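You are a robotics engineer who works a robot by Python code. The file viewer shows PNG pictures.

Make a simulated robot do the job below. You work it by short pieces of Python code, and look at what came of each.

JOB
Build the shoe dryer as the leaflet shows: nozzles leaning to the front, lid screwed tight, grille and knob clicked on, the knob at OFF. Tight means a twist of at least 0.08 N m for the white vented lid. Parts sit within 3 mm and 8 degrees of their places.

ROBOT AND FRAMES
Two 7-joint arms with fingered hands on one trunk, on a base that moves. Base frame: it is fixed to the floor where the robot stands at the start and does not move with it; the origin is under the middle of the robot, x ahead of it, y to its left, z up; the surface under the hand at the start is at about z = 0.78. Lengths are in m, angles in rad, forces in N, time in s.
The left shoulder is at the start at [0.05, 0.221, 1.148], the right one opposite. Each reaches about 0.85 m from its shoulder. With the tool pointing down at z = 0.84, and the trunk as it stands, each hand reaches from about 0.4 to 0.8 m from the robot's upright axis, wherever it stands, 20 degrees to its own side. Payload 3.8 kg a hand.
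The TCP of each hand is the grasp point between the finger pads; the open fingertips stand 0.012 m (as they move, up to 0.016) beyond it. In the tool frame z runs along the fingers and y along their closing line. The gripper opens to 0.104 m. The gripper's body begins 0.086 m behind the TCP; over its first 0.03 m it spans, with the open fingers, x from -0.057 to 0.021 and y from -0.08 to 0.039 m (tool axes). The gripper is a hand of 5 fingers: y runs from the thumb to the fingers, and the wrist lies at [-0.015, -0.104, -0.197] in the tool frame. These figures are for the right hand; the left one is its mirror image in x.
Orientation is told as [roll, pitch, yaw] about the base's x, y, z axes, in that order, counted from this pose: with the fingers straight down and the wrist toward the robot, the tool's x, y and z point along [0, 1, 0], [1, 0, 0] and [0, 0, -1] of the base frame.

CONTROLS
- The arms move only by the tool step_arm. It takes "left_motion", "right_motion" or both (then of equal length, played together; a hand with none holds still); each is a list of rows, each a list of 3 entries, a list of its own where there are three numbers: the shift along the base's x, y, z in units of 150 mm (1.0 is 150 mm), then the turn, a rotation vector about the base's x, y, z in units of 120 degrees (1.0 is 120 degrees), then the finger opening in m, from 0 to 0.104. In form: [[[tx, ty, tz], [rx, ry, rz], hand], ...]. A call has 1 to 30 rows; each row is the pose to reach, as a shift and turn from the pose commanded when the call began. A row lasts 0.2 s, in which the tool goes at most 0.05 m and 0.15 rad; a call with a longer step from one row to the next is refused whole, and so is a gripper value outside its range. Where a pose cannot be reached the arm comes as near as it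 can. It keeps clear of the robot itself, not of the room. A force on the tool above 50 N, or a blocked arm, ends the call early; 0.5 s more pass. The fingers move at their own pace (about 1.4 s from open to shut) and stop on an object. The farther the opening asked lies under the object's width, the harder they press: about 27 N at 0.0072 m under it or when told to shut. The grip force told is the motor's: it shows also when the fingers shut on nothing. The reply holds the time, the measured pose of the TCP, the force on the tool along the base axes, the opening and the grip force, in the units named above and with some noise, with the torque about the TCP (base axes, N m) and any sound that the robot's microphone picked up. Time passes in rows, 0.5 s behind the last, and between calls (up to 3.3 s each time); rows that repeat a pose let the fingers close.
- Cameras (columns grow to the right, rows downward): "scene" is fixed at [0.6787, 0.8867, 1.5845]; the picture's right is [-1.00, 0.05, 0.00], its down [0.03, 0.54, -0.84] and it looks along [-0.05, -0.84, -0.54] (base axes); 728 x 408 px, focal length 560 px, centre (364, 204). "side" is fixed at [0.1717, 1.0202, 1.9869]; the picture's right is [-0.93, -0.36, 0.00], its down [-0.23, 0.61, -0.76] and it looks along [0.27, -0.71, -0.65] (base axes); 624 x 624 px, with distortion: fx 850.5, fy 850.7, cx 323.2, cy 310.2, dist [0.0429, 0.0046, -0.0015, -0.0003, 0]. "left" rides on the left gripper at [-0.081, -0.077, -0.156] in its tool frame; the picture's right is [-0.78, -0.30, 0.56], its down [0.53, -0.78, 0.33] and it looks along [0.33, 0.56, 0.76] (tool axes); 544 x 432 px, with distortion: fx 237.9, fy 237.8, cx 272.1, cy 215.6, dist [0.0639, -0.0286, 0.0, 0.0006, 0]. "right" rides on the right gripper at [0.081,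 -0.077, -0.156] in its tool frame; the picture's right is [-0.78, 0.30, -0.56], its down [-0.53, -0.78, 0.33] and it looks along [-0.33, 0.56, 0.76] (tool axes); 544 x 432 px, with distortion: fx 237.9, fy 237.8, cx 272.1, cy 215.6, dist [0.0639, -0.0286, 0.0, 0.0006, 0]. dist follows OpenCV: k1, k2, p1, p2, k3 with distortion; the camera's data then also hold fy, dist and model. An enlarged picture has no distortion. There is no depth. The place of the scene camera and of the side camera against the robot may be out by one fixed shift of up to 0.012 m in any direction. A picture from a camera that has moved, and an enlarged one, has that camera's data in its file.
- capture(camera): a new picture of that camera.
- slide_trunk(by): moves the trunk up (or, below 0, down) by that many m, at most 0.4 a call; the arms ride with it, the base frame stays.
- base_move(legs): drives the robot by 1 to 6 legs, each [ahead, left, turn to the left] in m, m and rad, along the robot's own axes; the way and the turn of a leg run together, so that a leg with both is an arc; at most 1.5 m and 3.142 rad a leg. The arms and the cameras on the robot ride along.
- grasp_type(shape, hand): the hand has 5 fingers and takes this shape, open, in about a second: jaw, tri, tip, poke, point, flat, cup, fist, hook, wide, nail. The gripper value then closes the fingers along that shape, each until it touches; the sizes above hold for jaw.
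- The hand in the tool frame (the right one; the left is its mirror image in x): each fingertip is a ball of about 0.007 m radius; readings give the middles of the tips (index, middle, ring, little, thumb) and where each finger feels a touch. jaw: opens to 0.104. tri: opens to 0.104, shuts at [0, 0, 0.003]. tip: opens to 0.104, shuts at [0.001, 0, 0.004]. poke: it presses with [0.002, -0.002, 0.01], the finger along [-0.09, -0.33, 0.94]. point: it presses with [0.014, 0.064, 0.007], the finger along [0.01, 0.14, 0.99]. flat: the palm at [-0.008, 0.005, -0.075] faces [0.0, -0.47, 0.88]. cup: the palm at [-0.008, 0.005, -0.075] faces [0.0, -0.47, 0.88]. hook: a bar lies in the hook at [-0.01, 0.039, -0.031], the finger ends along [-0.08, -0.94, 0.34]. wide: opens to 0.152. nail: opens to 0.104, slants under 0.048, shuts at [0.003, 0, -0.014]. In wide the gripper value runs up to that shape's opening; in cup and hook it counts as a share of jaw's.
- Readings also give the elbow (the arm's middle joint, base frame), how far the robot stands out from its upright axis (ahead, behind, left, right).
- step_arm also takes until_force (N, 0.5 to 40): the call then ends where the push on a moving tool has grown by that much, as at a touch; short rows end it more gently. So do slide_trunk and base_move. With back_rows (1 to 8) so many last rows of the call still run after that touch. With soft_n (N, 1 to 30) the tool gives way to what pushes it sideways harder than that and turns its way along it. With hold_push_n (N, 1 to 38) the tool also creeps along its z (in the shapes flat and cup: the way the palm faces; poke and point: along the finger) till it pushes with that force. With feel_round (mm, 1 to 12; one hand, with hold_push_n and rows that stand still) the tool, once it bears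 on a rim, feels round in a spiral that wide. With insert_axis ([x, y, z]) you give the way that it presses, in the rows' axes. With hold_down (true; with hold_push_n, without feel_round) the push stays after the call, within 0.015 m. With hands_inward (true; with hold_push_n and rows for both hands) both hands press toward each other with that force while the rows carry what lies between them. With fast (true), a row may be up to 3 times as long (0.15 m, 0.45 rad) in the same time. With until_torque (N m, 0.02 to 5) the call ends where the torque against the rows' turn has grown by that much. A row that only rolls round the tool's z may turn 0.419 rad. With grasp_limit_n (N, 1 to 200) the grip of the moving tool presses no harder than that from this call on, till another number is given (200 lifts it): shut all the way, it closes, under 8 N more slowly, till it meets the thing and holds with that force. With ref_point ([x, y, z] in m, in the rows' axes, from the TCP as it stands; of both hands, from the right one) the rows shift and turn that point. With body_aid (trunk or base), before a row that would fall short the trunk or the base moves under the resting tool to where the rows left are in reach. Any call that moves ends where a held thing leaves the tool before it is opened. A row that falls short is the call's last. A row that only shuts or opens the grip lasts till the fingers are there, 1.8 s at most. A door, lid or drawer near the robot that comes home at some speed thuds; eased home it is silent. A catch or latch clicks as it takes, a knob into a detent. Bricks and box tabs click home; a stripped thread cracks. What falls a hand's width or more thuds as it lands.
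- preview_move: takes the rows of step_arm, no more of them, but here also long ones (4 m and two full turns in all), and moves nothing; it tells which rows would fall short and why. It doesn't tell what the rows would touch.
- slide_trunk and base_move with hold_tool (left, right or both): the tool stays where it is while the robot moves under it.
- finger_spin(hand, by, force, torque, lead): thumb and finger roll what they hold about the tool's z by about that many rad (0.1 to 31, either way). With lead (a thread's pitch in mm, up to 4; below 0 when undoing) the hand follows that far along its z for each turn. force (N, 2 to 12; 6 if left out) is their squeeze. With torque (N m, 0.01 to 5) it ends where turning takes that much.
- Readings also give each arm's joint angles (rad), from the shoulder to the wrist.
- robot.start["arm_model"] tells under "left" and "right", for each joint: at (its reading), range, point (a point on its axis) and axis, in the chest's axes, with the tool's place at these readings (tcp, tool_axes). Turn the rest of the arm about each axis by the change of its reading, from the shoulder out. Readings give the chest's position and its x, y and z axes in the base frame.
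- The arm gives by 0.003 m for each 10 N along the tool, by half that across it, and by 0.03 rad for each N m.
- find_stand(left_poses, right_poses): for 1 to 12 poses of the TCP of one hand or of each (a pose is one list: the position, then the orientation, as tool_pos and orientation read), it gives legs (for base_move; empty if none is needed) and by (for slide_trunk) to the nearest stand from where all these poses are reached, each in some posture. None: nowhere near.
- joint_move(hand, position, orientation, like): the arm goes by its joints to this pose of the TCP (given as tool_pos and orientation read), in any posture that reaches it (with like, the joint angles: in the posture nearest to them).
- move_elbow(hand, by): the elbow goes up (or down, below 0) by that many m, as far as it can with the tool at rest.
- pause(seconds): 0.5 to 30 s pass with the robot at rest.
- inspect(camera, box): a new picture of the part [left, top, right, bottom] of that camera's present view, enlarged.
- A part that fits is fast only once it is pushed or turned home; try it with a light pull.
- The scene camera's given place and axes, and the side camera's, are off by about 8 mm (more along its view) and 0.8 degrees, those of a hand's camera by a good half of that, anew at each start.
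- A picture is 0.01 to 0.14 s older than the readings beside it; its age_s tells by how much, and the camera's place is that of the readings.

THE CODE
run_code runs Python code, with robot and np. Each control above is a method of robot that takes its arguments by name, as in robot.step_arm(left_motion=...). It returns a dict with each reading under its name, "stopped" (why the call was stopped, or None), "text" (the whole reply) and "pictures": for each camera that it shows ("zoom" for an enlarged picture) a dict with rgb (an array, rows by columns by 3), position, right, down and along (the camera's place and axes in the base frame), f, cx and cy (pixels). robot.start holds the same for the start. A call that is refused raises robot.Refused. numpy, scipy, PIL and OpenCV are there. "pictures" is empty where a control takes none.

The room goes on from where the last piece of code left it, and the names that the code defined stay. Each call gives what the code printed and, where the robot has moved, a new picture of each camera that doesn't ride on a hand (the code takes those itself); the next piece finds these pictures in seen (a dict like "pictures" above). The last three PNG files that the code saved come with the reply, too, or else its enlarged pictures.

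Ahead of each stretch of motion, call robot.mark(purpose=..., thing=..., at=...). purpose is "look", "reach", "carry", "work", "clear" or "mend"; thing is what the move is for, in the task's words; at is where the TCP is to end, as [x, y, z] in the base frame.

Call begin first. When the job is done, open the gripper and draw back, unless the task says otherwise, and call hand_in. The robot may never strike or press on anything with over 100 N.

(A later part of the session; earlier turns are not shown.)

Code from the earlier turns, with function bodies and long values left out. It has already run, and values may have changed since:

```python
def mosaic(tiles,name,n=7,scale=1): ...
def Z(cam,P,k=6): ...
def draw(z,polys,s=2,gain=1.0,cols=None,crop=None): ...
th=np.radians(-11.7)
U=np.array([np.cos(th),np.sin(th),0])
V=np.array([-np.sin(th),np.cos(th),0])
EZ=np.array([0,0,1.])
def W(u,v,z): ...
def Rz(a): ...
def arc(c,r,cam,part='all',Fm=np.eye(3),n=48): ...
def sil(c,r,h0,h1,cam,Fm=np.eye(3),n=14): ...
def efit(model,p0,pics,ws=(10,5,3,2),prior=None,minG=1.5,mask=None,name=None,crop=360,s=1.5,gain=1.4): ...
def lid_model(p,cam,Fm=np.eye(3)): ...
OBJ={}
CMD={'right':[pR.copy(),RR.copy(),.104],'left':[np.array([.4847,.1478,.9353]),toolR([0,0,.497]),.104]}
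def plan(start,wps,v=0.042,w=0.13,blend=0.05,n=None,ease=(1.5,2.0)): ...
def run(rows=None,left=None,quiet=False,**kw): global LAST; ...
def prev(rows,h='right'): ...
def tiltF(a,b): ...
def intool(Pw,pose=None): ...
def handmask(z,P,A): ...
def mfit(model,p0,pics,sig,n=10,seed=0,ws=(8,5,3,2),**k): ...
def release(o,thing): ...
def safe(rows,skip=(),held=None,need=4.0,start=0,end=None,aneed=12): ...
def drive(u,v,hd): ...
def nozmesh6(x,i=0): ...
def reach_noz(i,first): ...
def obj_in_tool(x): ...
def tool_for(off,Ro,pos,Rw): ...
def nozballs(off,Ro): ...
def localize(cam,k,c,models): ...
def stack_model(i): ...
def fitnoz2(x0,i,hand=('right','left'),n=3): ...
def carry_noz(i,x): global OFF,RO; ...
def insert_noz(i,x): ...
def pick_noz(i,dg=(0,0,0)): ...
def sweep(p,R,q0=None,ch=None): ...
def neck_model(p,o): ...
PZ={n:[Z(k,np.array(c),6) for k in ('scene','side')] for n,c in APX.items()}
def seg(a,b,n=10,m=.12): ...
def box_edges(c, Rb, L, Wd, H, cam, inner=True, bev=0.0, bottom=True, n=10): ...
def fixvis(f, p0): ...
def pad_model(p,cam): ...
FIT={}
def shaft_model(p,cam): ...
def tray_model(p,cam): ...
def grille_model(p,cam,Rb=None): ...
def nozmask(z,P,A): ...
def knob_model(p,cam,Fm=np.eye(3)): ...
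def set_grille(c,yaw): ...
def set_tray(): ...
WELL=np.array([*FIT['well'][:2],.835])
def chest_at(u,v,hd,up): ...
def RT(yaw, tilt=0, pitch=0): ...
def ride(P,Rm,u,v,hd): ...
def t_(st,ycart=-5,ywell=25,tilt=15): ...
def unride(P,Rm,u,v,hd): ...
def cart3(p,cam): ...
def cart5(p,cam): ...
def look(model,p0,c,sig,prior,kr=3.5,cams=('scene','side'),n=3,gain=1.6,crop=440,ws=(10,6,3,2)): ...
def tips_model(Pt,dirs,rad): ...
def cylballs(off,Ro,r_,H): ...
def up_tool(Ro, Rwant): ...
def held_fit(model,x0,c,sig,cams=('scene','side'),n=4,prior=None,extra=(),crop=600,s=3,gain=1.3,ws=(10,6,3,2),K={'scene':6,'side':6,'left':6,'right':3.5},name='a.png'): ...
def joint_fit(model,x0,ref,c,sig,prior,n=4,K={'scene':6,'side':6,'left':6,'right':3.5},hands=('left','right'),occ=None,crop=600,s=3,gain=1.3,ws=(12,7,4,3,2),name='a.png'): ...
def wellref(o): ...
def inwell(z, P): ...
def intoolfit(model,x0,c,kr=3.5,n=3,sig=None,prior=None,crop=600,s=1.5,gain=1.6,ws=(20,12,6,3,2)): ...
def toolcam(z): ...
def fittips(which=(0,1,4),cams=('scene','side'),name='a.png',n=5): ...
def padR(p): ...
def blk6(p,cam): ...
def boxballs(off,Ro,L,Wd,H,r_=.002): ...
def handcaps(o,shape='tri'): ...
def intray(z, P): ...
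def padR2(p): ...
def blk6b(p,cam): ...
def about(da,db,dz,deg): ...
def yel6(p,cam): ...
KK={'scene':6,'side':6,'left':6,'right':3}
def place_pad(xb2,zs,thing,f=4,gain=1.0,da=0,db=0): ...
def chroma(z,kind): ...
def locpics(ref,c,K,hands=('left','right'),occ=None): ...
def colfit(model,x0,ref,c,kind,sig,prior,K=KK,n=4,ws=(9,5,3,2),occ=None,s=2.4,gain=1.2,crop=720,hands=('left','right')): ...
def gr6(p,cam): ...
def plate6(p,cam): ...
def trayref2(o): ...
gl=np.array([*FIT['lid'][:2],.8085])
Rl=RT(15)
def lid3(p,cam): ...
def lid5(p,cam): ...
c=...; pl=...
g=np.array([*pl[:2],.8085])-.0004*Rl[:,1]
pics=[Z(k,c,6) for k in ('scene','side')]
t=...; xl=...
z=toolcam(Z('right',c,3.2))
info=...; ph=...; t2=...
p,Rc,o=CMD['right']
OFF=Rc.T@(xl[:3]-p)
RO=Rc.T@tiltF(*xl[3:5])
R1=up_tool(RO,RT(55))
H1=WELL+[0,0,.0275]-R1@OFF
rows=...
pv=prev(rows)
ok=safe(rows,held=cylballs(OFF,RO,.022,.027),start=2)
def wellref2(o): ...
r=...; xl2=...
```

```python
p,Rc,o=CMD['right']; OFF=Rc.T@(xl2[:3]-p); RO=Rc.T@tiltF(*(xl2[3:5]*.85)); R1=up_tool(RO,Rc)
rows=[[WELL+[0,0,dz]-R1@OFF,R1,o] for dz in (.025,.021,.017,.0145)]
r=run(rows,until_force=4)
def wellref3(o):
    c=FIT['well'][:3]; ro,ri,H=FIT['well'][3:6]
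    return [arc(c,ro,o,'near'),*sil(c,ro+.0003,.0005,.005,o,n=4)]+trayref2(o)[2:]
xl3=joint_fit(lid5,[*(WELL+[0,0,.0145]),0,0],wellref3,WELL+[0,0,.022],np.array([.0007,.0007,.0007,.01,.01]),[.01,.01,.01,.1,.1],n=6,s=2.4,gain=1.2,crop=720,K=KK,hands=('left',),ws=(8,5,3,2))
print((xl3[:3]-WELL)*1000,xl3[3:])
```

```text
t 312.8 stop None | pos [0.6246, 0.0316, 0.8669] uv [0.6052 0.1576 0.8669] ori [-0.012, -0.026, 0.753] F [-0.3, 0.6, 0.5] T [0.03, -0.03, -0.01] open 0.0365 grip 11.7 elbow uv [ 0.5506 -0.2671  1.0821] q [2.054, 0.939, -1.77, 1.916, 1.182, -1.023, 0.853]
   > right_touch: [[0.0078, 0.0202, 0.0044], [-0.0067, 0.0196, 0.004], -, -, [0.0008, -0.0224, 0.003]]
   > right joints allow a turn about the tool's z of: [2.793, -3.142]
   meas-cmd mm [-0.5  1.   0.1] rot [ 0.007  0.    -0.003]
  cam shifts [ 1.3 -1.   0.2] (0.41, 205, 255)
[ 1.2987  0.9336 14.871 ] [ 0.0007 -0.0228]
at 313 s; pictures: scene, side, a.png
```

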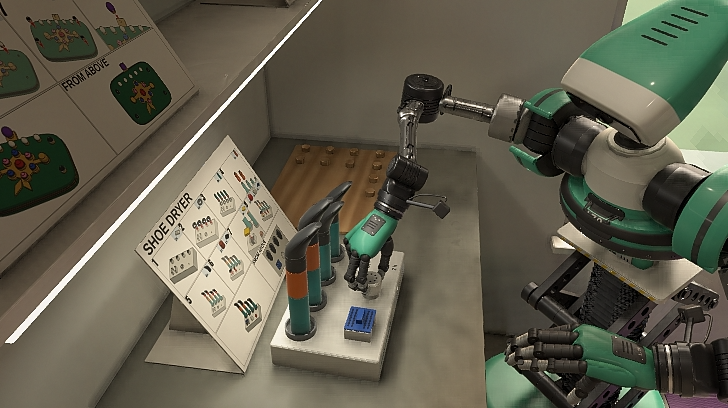

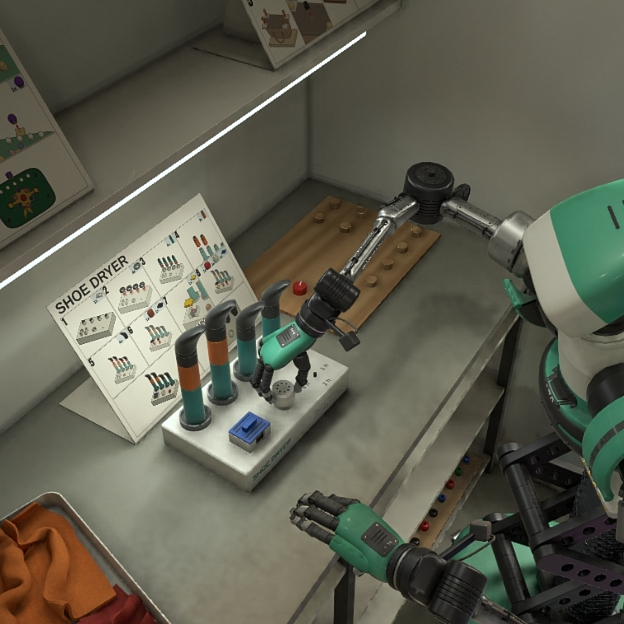

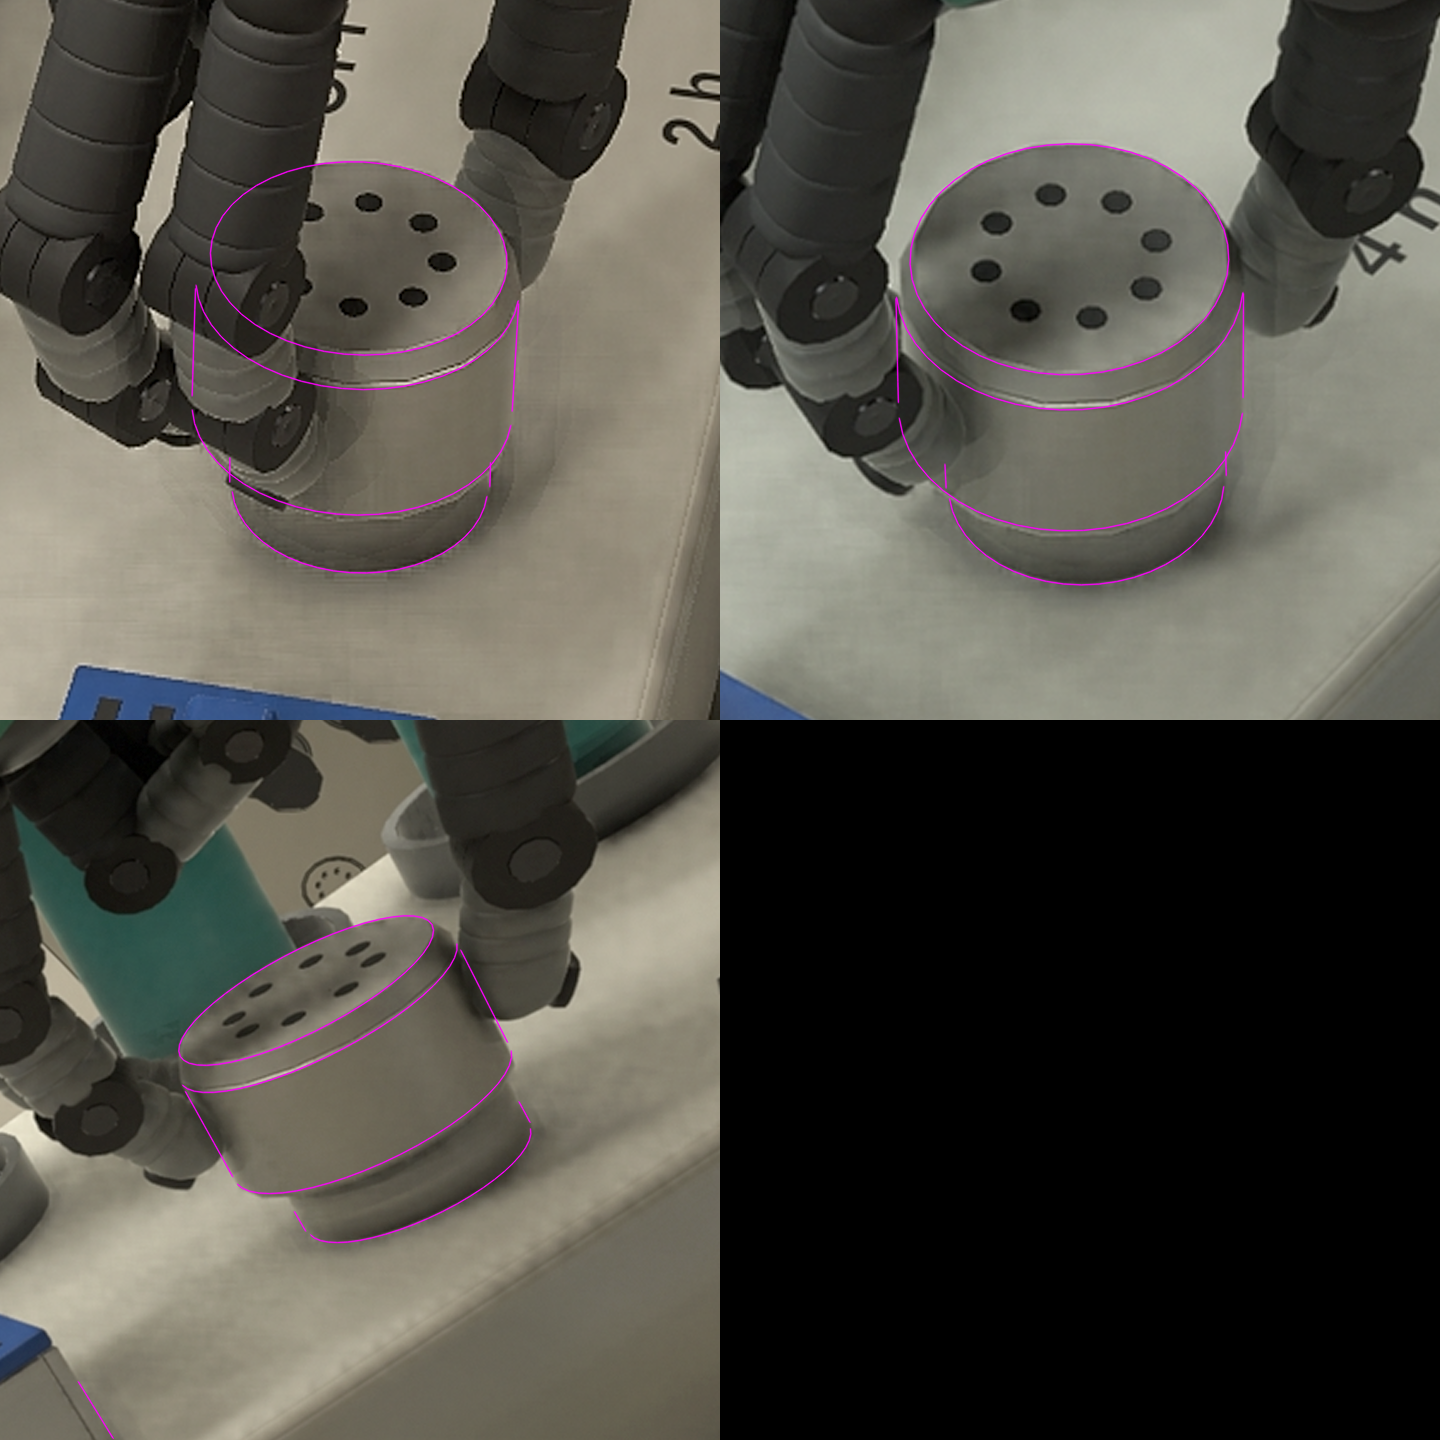

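```python
def holes(c,Fm,ph_,Rh,rh,H,n=10):
    out=[]
    for k in range(8):
        a=ph_+k*np.pi/4; cc=np.array(c)+Fm@[Rh*np.cos(a),Rh*np.sin(a),H]; t=np.linspace(0,2*np.pi,n,endpoint=False)
        out.append(cc+np.stack([rh*np.cos(t),rh*np.sin(t),0*t],1)@Fm.T)
    return out
def lidfull(p,cam):
    r,H1,r2,H=p[4:8]; return lid_model([*p[:3],r,H1,r2,H],cam)+holes(p[:3],np.eye(3),p[3],p[8],p[9],H+.0002)
best=None
for a0 in np.radians(np.arange(0,45,7.5)):
    o_=efit(lidfull,[*FIT['lid'][:3],a0,*FIT['lid'][3:7],.0112,.0019],PZ['lid'],ws=(5,3,2),prior=[.002,.002,.0002,1]+[.001]*6,crop=500,s=2.5,gain=1.2)
    if best is None or o_[1][1]>best[1][1]: best=o_
LIDP=best[0]; print(LIDP,best[1])
def lid6(p,cam):
    Fm=tiltF(*p[3:5]); return lid_model([*p[:3],*LIDP[4:8]],cam,Fm)+holes(p[:3],Fm,p[5],LIDP[8],LIDP[9],LIDP[7]+.0002)
def fitlid(z0,a0=None,hands=('left',)):
    c=WELL+[0,0,z0+.012]; pics=locpics(lambda o:trayref2(o)[2:]+[arc(FIT['well'][:3],FIT['well'][3],o,'near')]*(z0>.008)+shaft_model(FIT['shaft'],o),c,{'scene':6,'side':6,'left':5,'right':3},hands); best=None
    for a in (np.radians(np.arange(0,45,7.5)) if a0 is None else a0+np.radians([-5,0,5])):
        o_=efit(lid6,[*(WELL+[0,0,z0]),0,0,a],pics[:2],ws=(9,5,3,2),prior=[.005,.005,.005,.05,.05,1],mask=handmask)
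        if best is None or o_[1][1]>best[1][1]: best=o_
    p2=best[0]; p,info,t=efit(lid6,p2,pics,ws=(6,4,3,2),prior=[.005,.005,.005,.05,.05,1],mask=handmask)
    mosaic([draw(z,lid6(p,z['position']),s=2.2 if j<2 else 1.8,gain=1.2,crop=(c,620)) for j,z in enumerate(pics)],'a.png',len(pics))
    for nm,q_,i_ in (('fixed',p2,best[1]),('all',p,info)): print('  lid',nm,np.round((q_[:3]-WELL)*1000,2),'tilt',np.round(q_[3:5],4),'holes deg',round(np.degrees(q_[5])%45,1),i_)
    return p
xl3=fitlid(.0148)
```

```text
[ 0.597  -0.3353  0.7909 -0.047   0.0219  0.0222  0.02    0.0267  0.011   0.0018] (0.24, 367, 384)
  loc left [ 0.4 -0.4  0.8] (0.18, 32, 36)
  lid fixed [ 1.32  1.13 14.97] tilt [ 0.008  -0.0327] holes deg 36.6 (0.27, 263, 293)
  lid all [ 1.33  0.9  14.66] tilt [ 0.0068 -0.0297] holes deg 36.7 (0.41, 399, 461)
at 313 s; pictures: a.png
```

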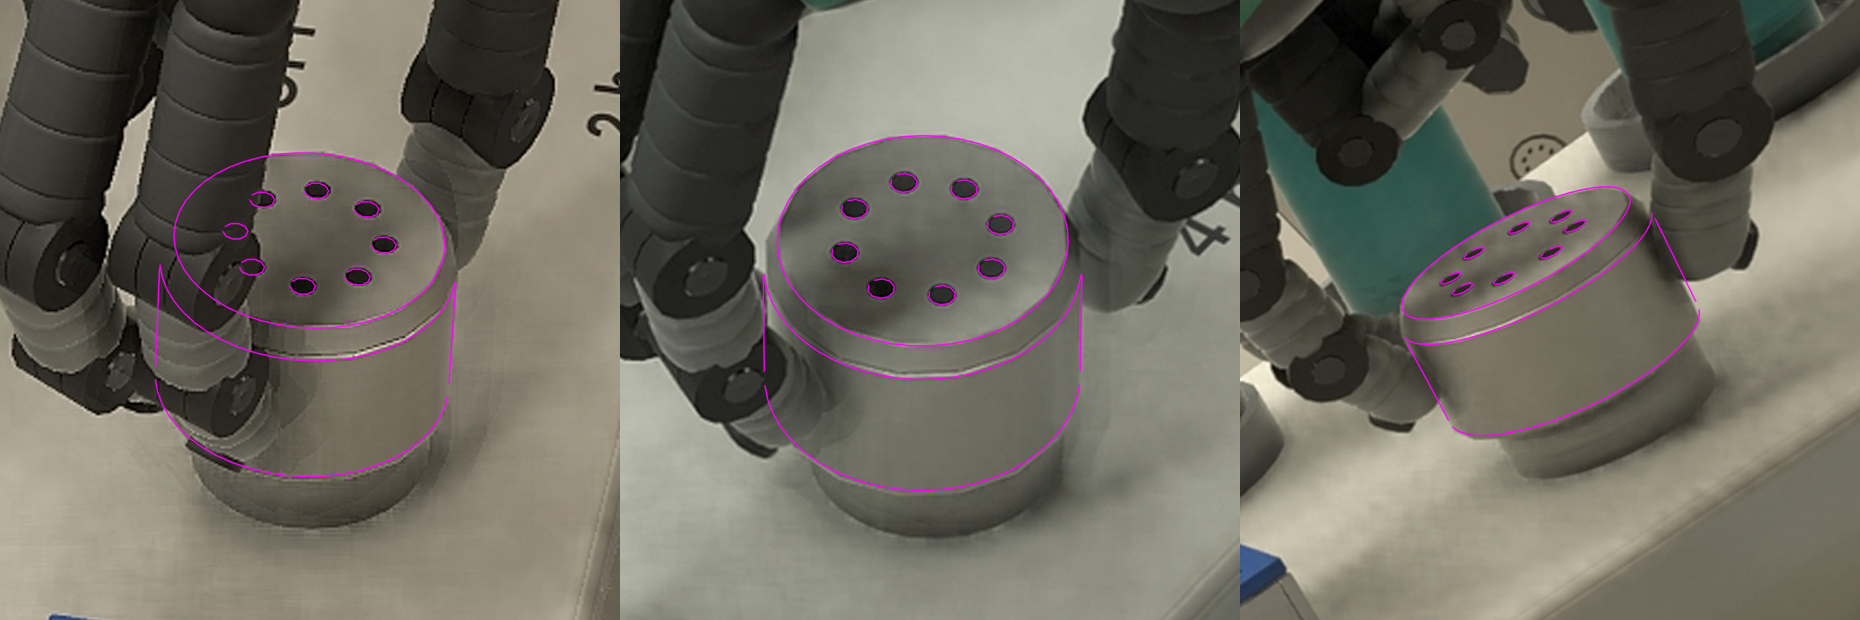

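```python
p,Rc,o=CMD['right']; OFF=Rc.T@(xl3[:3]-p); RO=Rc.T@tiltF(*xl3[3:5]); R1=up_tool(RO,Rc)
rows=[[WELL+[0,0,dz]-R1@OFF,R1,o] for dz in (.0142,.0134)]
r=run(rows,until_force=4)
xl4=fitlid(.0134,xl3[5])
```

```text
t 313.5 stop None | pos [0.6233, 0.0293, 0.8639] uv [0.6044 0.1551 0.8639] ori [-0.001, -0.002, 0.753] F [0.9, 0.3, 0.6] T [-0.03, -0.03, -0.01] open 0.0363 grip 12.5 elbow uv [ 0.5521 -0.2683  1.0789] q [2.051, 0.937, -1.765, 1.901, 1.218, -1.028, 0.831]
   > right_touch: [[0.0084, 0.0201, 0.004], [-0.0068, 0.0196, 0.0039], -, -, [0.0011, -0.0219, 0.0037]]
   > right joints allow a turn about the tool's z of: [2.793, -2.443]
   meas-cmd mm [-1.  -0.5 -1.6] rot [ 0.005 -0.004 -0.003]
  loc left [ 0.3 -0.4  0.7] (0.24, 33, 36)
  lid fixed [-0.03 -0.75 13.22] tilt [ 0.0022 -0.0064] holes deg 36.5 (0.28, 258, 296)
  lid all [ 0.03 -1.02 12.95] tilt [-0.001  -0.0055] holes deg 36.6 (0.39, 389, 459)
at 314 s; pictures: scene, side, a.png
```

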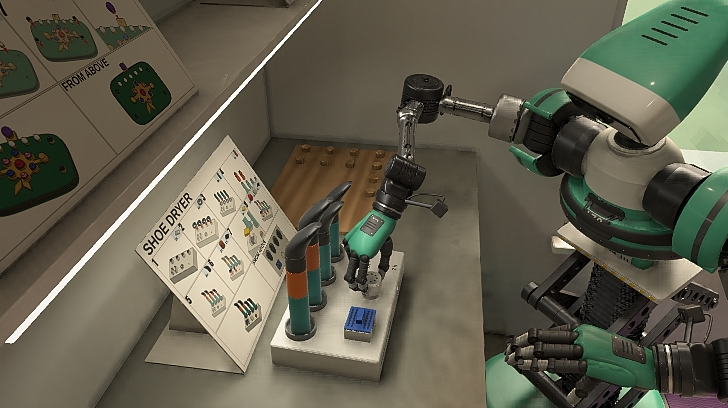

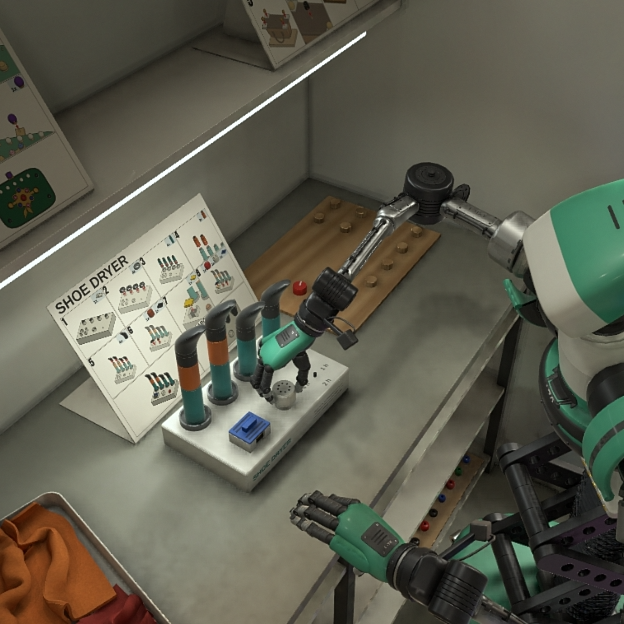

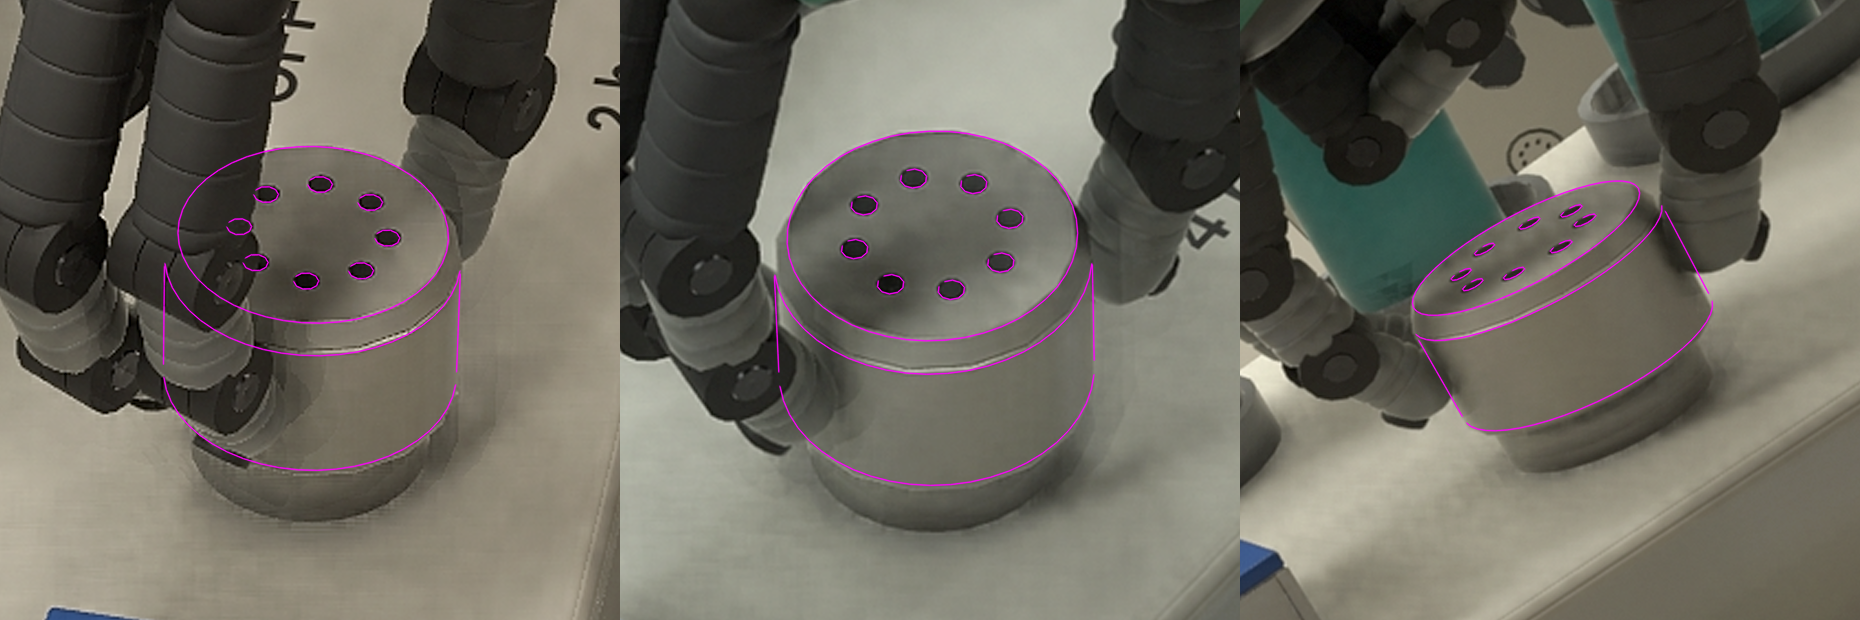

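```python
p,Rc,o=CMD['right']
rows=[[p+np.array([0,.5,-dz])*.001,Rc,o] for dz in (.6,1.6,3,4.5,6,7.5,9,10.5,12,13.5,15)]
r=run(rows,until_force=4)
xl5=fitlid(.0131+(np.array(r['right_tool_pos'])[2]-.8645),xl4[5])
```

```text
resynced right
t 315.7 stop stopped in row 8 (right hand): the force on the tool changed by as much as was asked; the commanded pose now lies on the row's line, as far along as the tool got | pos [0.6239, 0.0305, 0.8605] uv [0.6048 0.1564 0.8605] ori [-0.001, -0.002, 0.753] F [0.0, 0.3, 1.5] T [0.0, 0.02, 0.0] open 0.0362 grip 12.5 elbow uv [ 0.5513 -0.2688  1.0805] q [2.037, 0.935, -1.766, 1.899, 1.204, -1.021, 0.836]
   > right_touch: [[0.0082, 0.0191, 0.0041], [-0.0066, 0.0204, 0.0037], -, -, [0.0015, -0.0217, 0.0033]]
   > right joints allow a turn about the tool's z of: [2.793, -2.618]
   > stopped in row 8 (right hand): the force on the tool changed by as much as was asked; the commanded pose now lies on the row's line, as far along as the tool got
   meas-cmd mm [0. 0. 0.] rot [0. 0. 0.]
Traceback (most recent call last):
  File "code151", line 5, in <module>
    xl5=fitlid(.0131+(np.array(r['right_tool_pos'])[2]-.8645),xl4[5])
  File "code149", line 18, in fitlid
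    c=WELL+[0,0,z0+.012]; pics=locpics(lambda o:trayref2(o)[2:]+[arc(FIT['well'][:3],FIT['well'][3],o,'near')]*(z0>.008)+shaft_model(FIT['shaft'],o),c,{'scene':6,'side':6,'left':5,'right':3},hands); best=None
                               ~~~~~~~^^^^^^^^^^^^^^^^^^^^^^^^^^^^^^^^^^^^^^^^^^^^^^^^^^^^^^^^^^^^^^^^^^^^^^^^^^^^^^^^^^^^^^^^^^^^^^^^^^^^^^^^^^^^^^^^^^^^^^^^^^^^^^^^^^^^^^^^^^^^^^^^^^^^^^^^^^^^^^^
  File "code135", line 10, in locpics
    z=Z(k,c,K[k]); d,info,t=mfit(lambda d,o:[P+d for P in ref(o)],[0,0,0],[z],np.array([.0007]*3),n=5,ws=(9,5,3,2),prior=[.002]*3,mask=handmask)
                   ^^^^^^^^
TypeError: cannot unpack non-iterable NoneType object
at 316 s; pictures: scene, side, 1475_zoom.png, 1477_zoom.png, 1479_zoom.png
```

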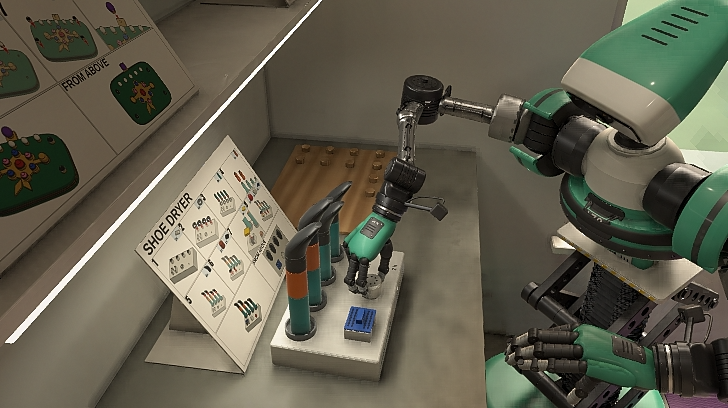

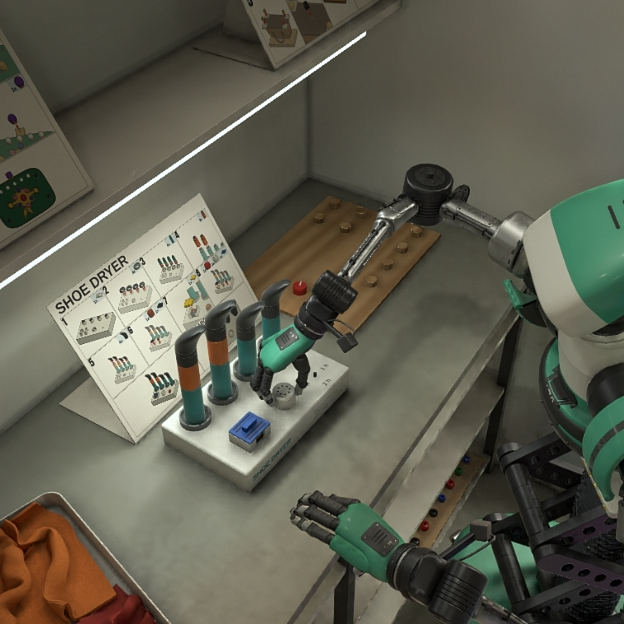

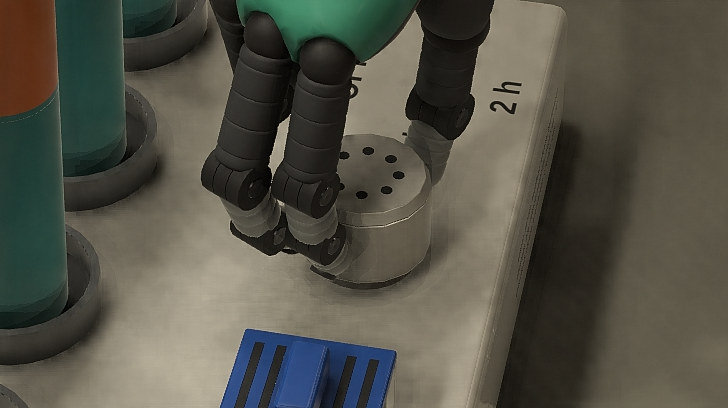

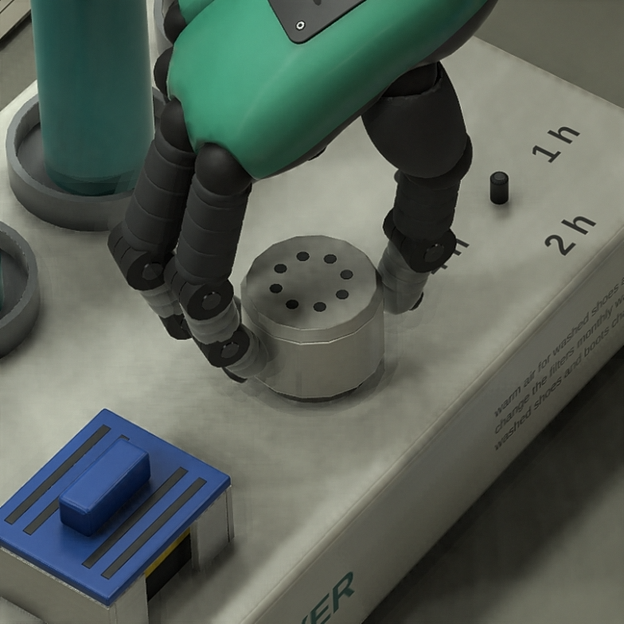

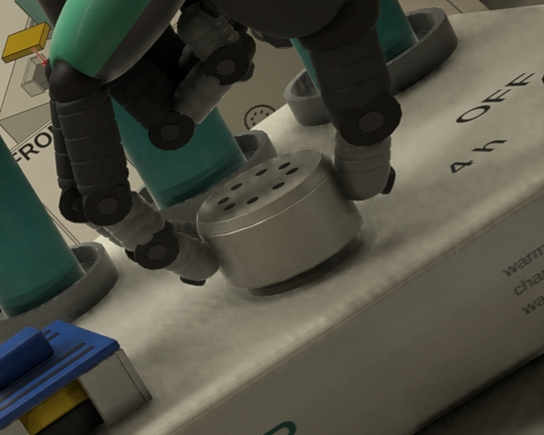

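```python
xl5=fitlid(float(.009),xl4[5])
```

```text
loc left [-0.8  0.4 -0.5] (0.37, 29, 39)
  lid fixed [-0.    0.02  7.54] tilt [0.0049 0.0005] holes deg 36.3 (0.26, 260, 298)
  lid all [-0.76  1.53  9.33] tilt [0.0047 0.0046] holes deg 36.4 (0.55, 307, 441)
at 316 s; pictures: a.png
```

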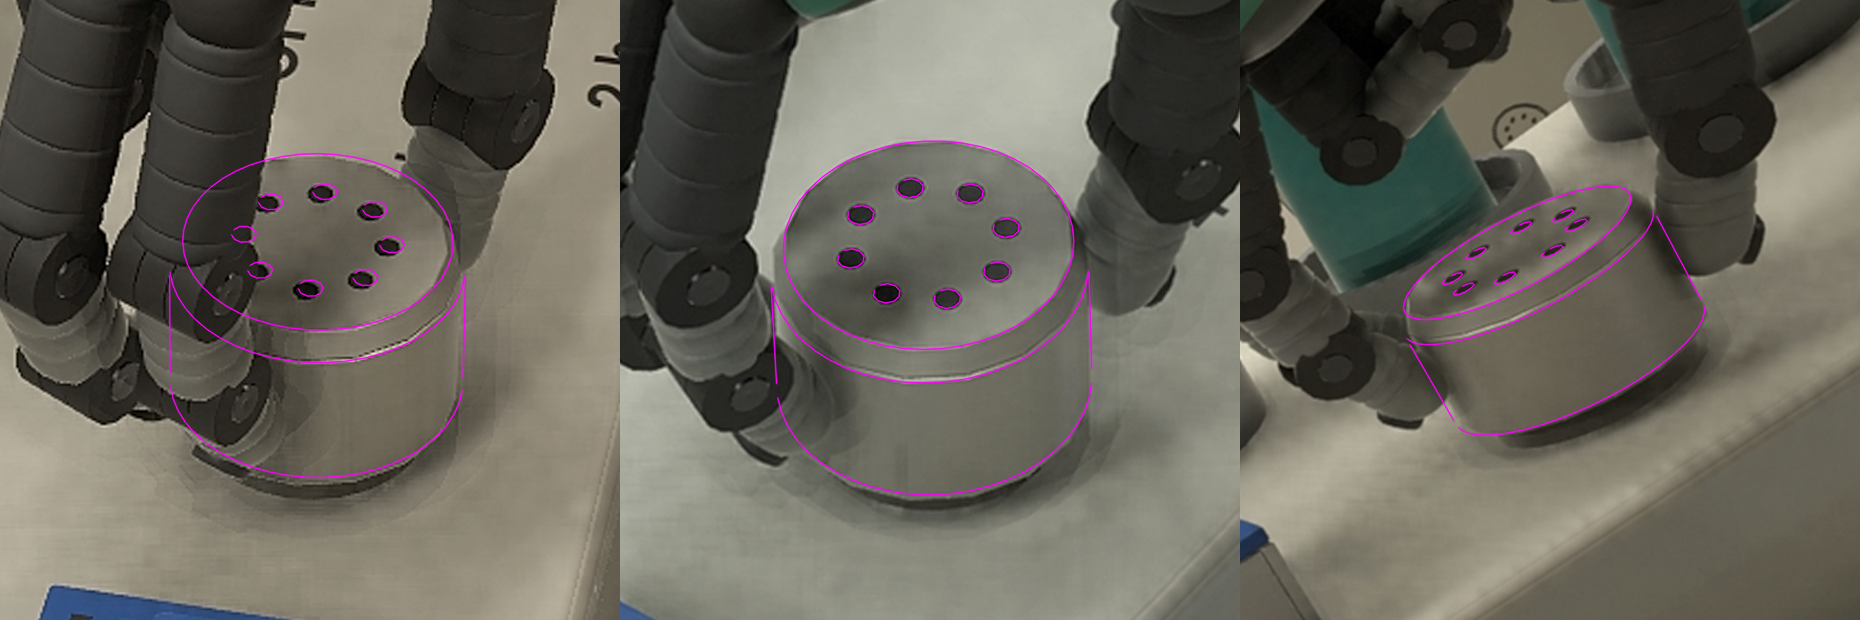

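```python
def yaw_of(R): y=R[:,1]; return np.degrees(np.arctan2(y[1],y[0])-th)
AXOFF=np.array([-.0002,-.0005,0])
def turn_rows(deg,o,step=.125,dz=0,ease=(1,1.5)):
    p,Rc,_=CMD['right']; cpt=p+Rc@AXOFF; N=int(np.ceil(abs(np.radians(deg))/step+sum(ease)/2))
    t=(np.arange(N*20)+.5)/20; sp=np.minimum(1,np.minimum(t/ease[0],(N-t)/ease[1])); s=np.cumsum(sp)[19::20]; s/=s[-1]
    return [[cpt+[0,0,dz*k]-Rz(np.radians(deg)*k)@Rc@AXOFF,Rz(np.radians(deg)*k)@Rc,o] for k in s]
rows=turn_rows(-100,.028); print(len(rows),prev(rows),safe(rows,skip=('cart','well','unit')))
robot.mark(purpose='work',thing='white vented lid',at=rows[-1][0].tolist())
r=run(rows,hold_push_n=3,until_torque=.08,grasp_limit_n=8); print(yaw_of(CMD['right'][1]))
xl6=fitlid(.007,None,hands=())
```

```text
n 16 hand [('N3', 28.2, 1), ('T3', 31.2, 1), ('grille', 32.8, 0), ('tray', 34.5, 0)] 
  arm0 ([('N4', 82, 0), ('N3', 97, 0), ('N2', 112, 15)], 'ikerr 0.0000 dmax 0.515', array([ 2.17,  0.33, -2.  ,  1.39,  1.53, -1.83,  2.43]), array([ 0.516, -0.103,  1.126]), 115) 
  armP ([('N4', 82, 0), ('N3', 97, 0), ('N2', 111, 15)], 'ikerr 0.0000 dmax 0.515', array([ 1.96,  0.39, -1.7 ,  1.39,  1.27, -2.01,  2.39]), array([ 0.529, -0.109,  1.075]), 98)
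16 every row is in reach True
   resynced right
t 319.4 stop None | pos [0.6239, 0.0289, 0.8578] uv [0.6051 0.1548 0.8578] ori [0.001, 0.001, -0.994] F [1.2, 1.2, 1.8] T [-0.04, -0.05, 0.04] open 0.0358 grip 7.7 elbow uv [ 0.5301 -0.1115  1.0666] q [1.925, 0.398, -1.656, 1.405, 1.234, -2.033, 2.395]
   > right_touch: [[0.0082, 0.0201, 0.0037], [-0.0078, 0.0204, 0.0037], -, -, [0.0001, -0.0224, 0.0028]]
   > right joints allow a turn about the tool's z of: [1.047, -4.363]
   meas-cmd mm [0. 0. 0.] rot [0. 0. 0.]
-45.252004836003834
  lid fixed [-0.05  0.35  6.9 ] tilt [0.0088 0.0016] holes deg 27.3 (0.27, 173, 217)
  lid all [-0.07  0.37  6.91] tilt [0.0091 0.0025] holes deg 27.3 (0.27, 171, 217)
at 319 s; pictures: scene, side, a.png
```

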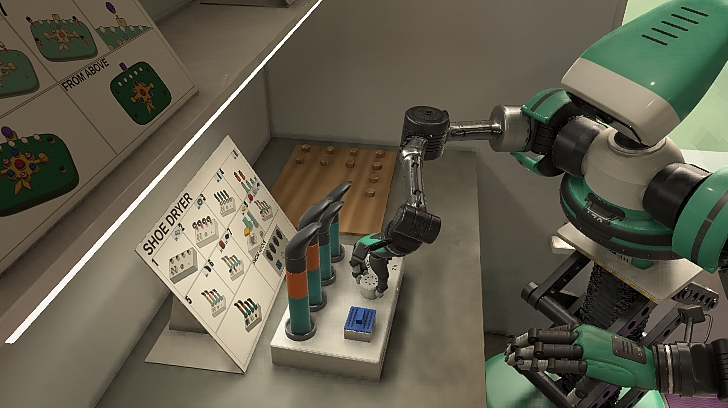

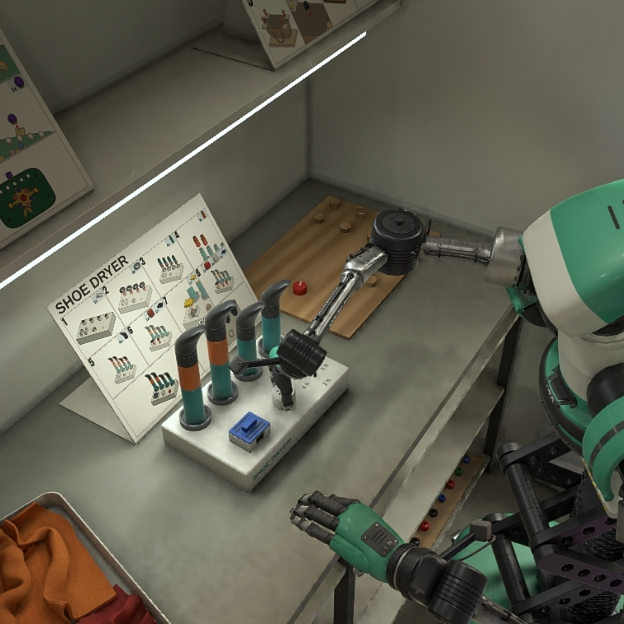

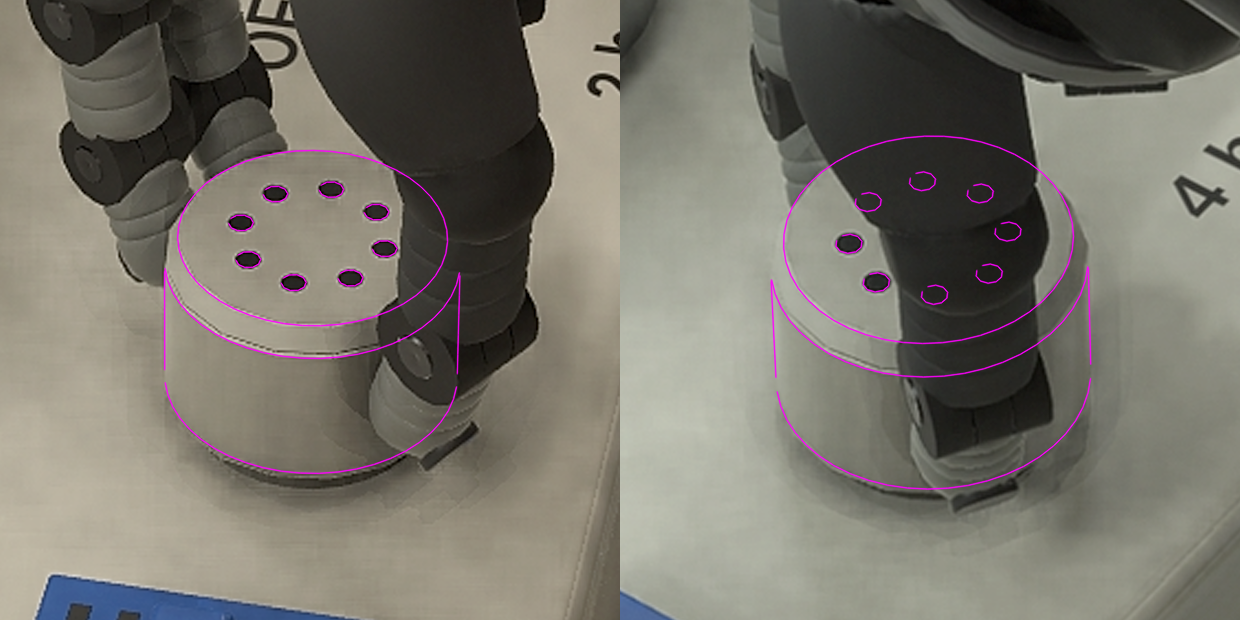

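```python
CMD['right']=[np.array([*rows[-1][0][:2],CMD['right'][0][2]]),rows[-1][1],.028]
def regrip(to_yaw,lim=8):
    p,Rc,_=CMD['right']; rows=[[p,Rc,.054]]+turn_rows(to_yaw-yaw_of(Rc),.054,step=.145,dz=.001,ease=(1,1.2)); rows.append([rows[-1][0],rows[-1][1],.028])
    pv=prev(rows); ok=safe(rows[:-1],skip=('cart','well','unit')); print(pv,ok)
    if not(ok and pv.startswith('every')): return None
    robot.mark(purpose='work',thing='white vented lid',at=rows[-1][0].tolist()); r=run(rows,grasp_limit_n=lim); print(r['right_fingertips']); return r
def stroke(deg,tq=.08,step=.125,lim=8):
    rows=turn_rows(-deg,.028,step=step); y0=yaw_of(CMD['right'][1])
    robot.mark(purpose='work',thing='white vented lid',at=rows[-1][0].tolist())
    r=run(rows,hold_push_n=3,until_torque=tq,grasp_limit_n=lim)
    if r['stopped'] is None: CMD['right']=[np.array([*rows[-1][0][:2],CMD['right'][0][2]]),rows[-1][1],.028]
    print('turned',y0-yaw_of(CMD['right'][1])); return r
r=regrip(58)
if r and r['stopped'] is None:
    xl7=fitlid(.007,xl6[5],hands=())
    r=stroke(103)
    xl8=fitlid(.0062,None,hands=())
```

```text
n 15 hand [('grille', 23.8, 14), ('tray', 25.6, 14), ('T3', 27.5, 5), ('N3', 28.1, 12)] 
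  arm0 ([('N4', 72, 14), ('N3', 91, 14), ('N2', 111, 0)], 'ikerr 0.0000 dmax 0.514', array([ 2.16,  0.92, -1.92,  1.88,  1.28, -0.92,  0.78]), array([ 0.547, -0.267,  1.098]), 102) 
  armP ([('N4', 72, 14), ('N3', 91, 14), ('N2', 111, 0)], 'ikerr 0.0000 dmax 0.514', array([ 1.64,  0.93, -1.31,  1.88,  1.1 , -1.18,  0.66]), array([ 0.55 , -0.267,  1.014]), 81)
every row is in reach True
t 324.6 stop None | pos [0.6218, 0.0291, 0.8589] uv [0.603  0.1546 0.8589] ori [-0.004, -0.003, 0.806] F [0.0, -0.2, 0.6] T [0.04, 0.05, 0.01] open 0.0375 grip 7.8 elbow uv [ 0.549  -0.2668  1.0865] q [2.059, 0.937, -1.812, 1.89, 1.237, -0.969, 0.773]
   > right_touch: [[0.0067, 0.0207, 0.0041], [-0.0066, 0.0204, 0.0042], -, -, [-0.0002, -0.0216, 0.0028]]
   > right joints allow a turn about the tool's z of: [2.793, -2.443]
   meas-cmd mm [-2.1 -1.4  0.1] rot [-0.001 -0.003 -0.002]
[[0.0077, 0.026, 0.0034], [-0.0102, 0.0257, 0.0044], [-0.0251, -0.0068, -0.0598], [-0.036, -0.0085, -0.0665], [0.0002, -0.0274, 0.0032]]
  lid fixed [ 0.01 -0.06  6.61] tilt [0.0055 0.0008] holes deg 27.4 (0.27, 258, 289)
  lid all [ 0.01 -0.1   6.58] tilt [0.0052 0.0016] holes deg 27.3 (0.27, 259, 289)
   resynced right
t 328.2 stop None | pos [0.6224, 0.0298, 0.8561] uv [0.6034 0.1554 0.8561] ori [0.004, -0.003, -0.991] F [1.4, 2.2, 2.0] T [-0.01, -0.03, 0.03] open 0.0367 grip 8.2 elbow uv [ 0.5299 -0.1101  1.0681] q [1.918, 0.394, -1.667, 1.401, 1.232, -2.021, 2.4]
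   > right_touch: [[0.0075, 0.0211, 0.0044], [-0.0068, 0.0212, 0.0039], -, -, [0.0002, -0.0219, 0.0033]]
   > right joints allow a turn about the tool's z of: [1.047, -4.363]
   meas-cmd mm [0. 0. 0.] rot [0. 0. 0.]
turned 103.00000000000003
  lid fixed [0.13 0.09 5.89] tilt [ 0.0071 -0.0041] holes deg 15.8 (0.26, 168, 208)
  lid all [0.13 0.1  5.89] tilt [ 0.0073 -0.0041] holes deg 15.8 (0.26, 166, 211)
at 328 s; pictures: scene, side, a.png
```

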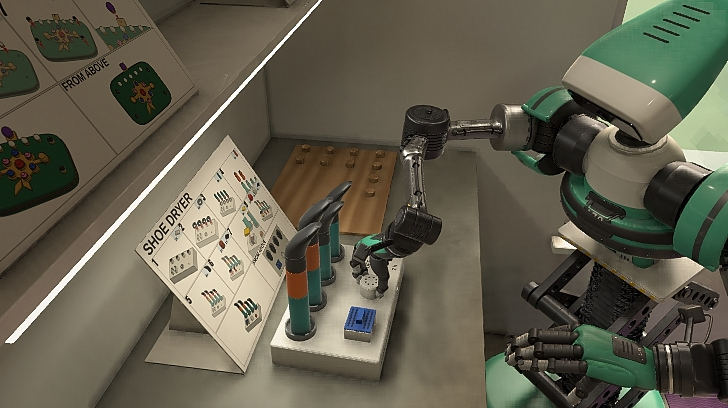

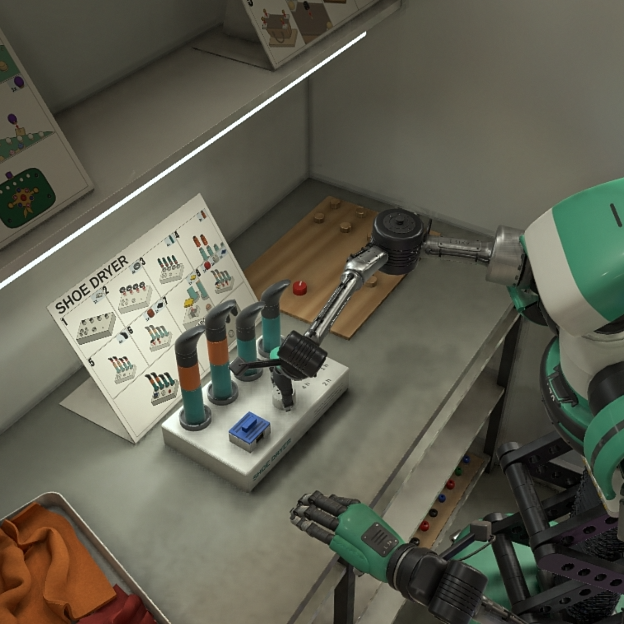

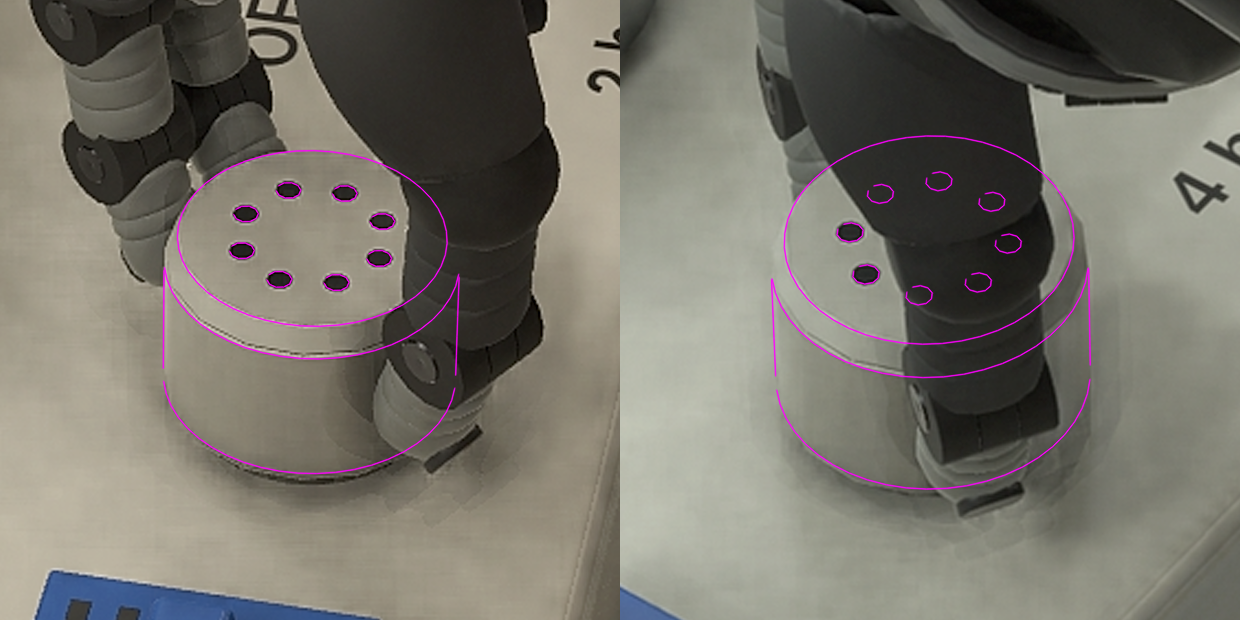

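```python
def regrip(to_yaw,lim=8,dz=.002):
    p,Rc,_=CMD['right']; rows=[[p,Rc,.054]]+turn_rows(to_yaw-yaw_of(Rc),.054,step=.145,dz=dz,ease=(1,1.2)); rows.append([rows[-1][0],rows[-1][1],.028])
    pv=prev(rows); ok=safe(rows[:-1],skip=('cart','well','unit')); print(pv,ok)
    if not(ok and pv.startswith('every')): return None
    robot.mark(purpose='work',thing='white vented lid',at=rows[-1][0].tolist()); r=run(rows,grasp_limit_n=lim); print(r['right_fingertips']); return r
r=regrip(58)
if r and r['stopped'] is None:
    xl7=fitlid(.006,xl8[5],hands=())
    r=stroke(103,step=.09)
    xl8=fitlid(.0052,None,hands=())
```

```text
n 15 hand [('grille', 23.6, 14), ('tray', 25.4, 14), ('T3', 27.5, 5), ('N3', 28.1, 12)] 
  arm0 ([('N4', 72, 14), ('N3', 91, 14), ('N2', 112, 0)], 'ikerr 0.0000 dmax 0.514', array([ 2.08,  0.93, -1.84,  1.88,  1.25, -0.95,  0.77]), array([ 0.549, -0.268,  1.088]), 99) 
  armP ([('N4', 71, 14), ('N3', 91, 14), ('N2', 112, 0)], 'ikerr 0.0000 dmax 0.514', array([ 1.6 ,  0.93, -1.27,  1.88,  1.09, -1.19,  0.66]), array([ 0.549, -0.266,  1.01 ]), 80)
every row is in reach True
t 333.5 stop None | pos [0.6227, 0.0293, 0.8563] uv [0.6038 0.155  0.8563] ori [-0.003, 0.001, 0.812] F [0.9, -1.6, -0.7] T [0.04, -0.01, -0.02] open 0.0392 grip 7.7 elbow uv [ 0.5512 -0.2711  1.0854] q [2.098, 0.937, -1.836, 1.894, 1.258, -0.963, 0.768]
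   > right_touch: [[0.0074, 0.0216, 0.004], [-0.0061, 0.0207, 0.0035], -, -, [0.0007, -0.0229, 0.0031]]
   > right joints allow a turn about the tool's z of: [2.793, -2.443]
   meas-cmd mm [-1.2 -1.2 -1.8] rot [-0.004  0.001  0.004]
[[0.009, 0.0264, 0.004], [-0.0102, 0.0257, 0.0044], [-0.0249, -0.0073, -0.0599], [-0.035, -0.0074, -0.0655], [-0.0002, -0.0273, 0.0031]]
  lid fixed [0.01 0.09 5.9 ] tilt [ 0.0066 -0.0004] holes deg 15.6 (0.27, 256, 300)
  lid all [0.02 0.1  5.9 ] tilt [ 0.0067 -0.0008] holes deg 15.6 (0.27, 254, 301)
   resynced right
t 338.2 stop None | pos [0.6224, 0.0298, 0.8552] uv [0.6034 0.1554 0.8552] ori [0.003, -0.001, -0.99] F [-0.4, 0.5, 3.1] T [-0.04, 0.0, -0.01] open 0.0387 grip 8.1 elbow uv [ 0.5334 -0.1132  1.0698] q [1.951, 0.396, -1.695, 1.414, 1.262, -2.009, 2.407]
   > right_touch: [[0.0079, 0.0209, 0.0043], [-0.0069, 0.0211, 0.0039], -, -, [0.0008, -0.022, 0.0028]]
   > right joints allow a turn about the tool's z of: [1.047, -4.363]
   meas-cmd mm [0. 0. 0.] rot [0. 0. 0.]
turned 103.00000000000001
  lid fixed [-0.02  0.12  5.1 ] tilt [0.0048 0.0017] holes deg 2.9 (0.25, 176, 215)
  lid all [0.01 0.11 5.1 ] tilt [0.0044 0.001 ] holes deg 2.9 (0.24, 175, 217)
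at 338 s; pictures: scene, side, a.png
```

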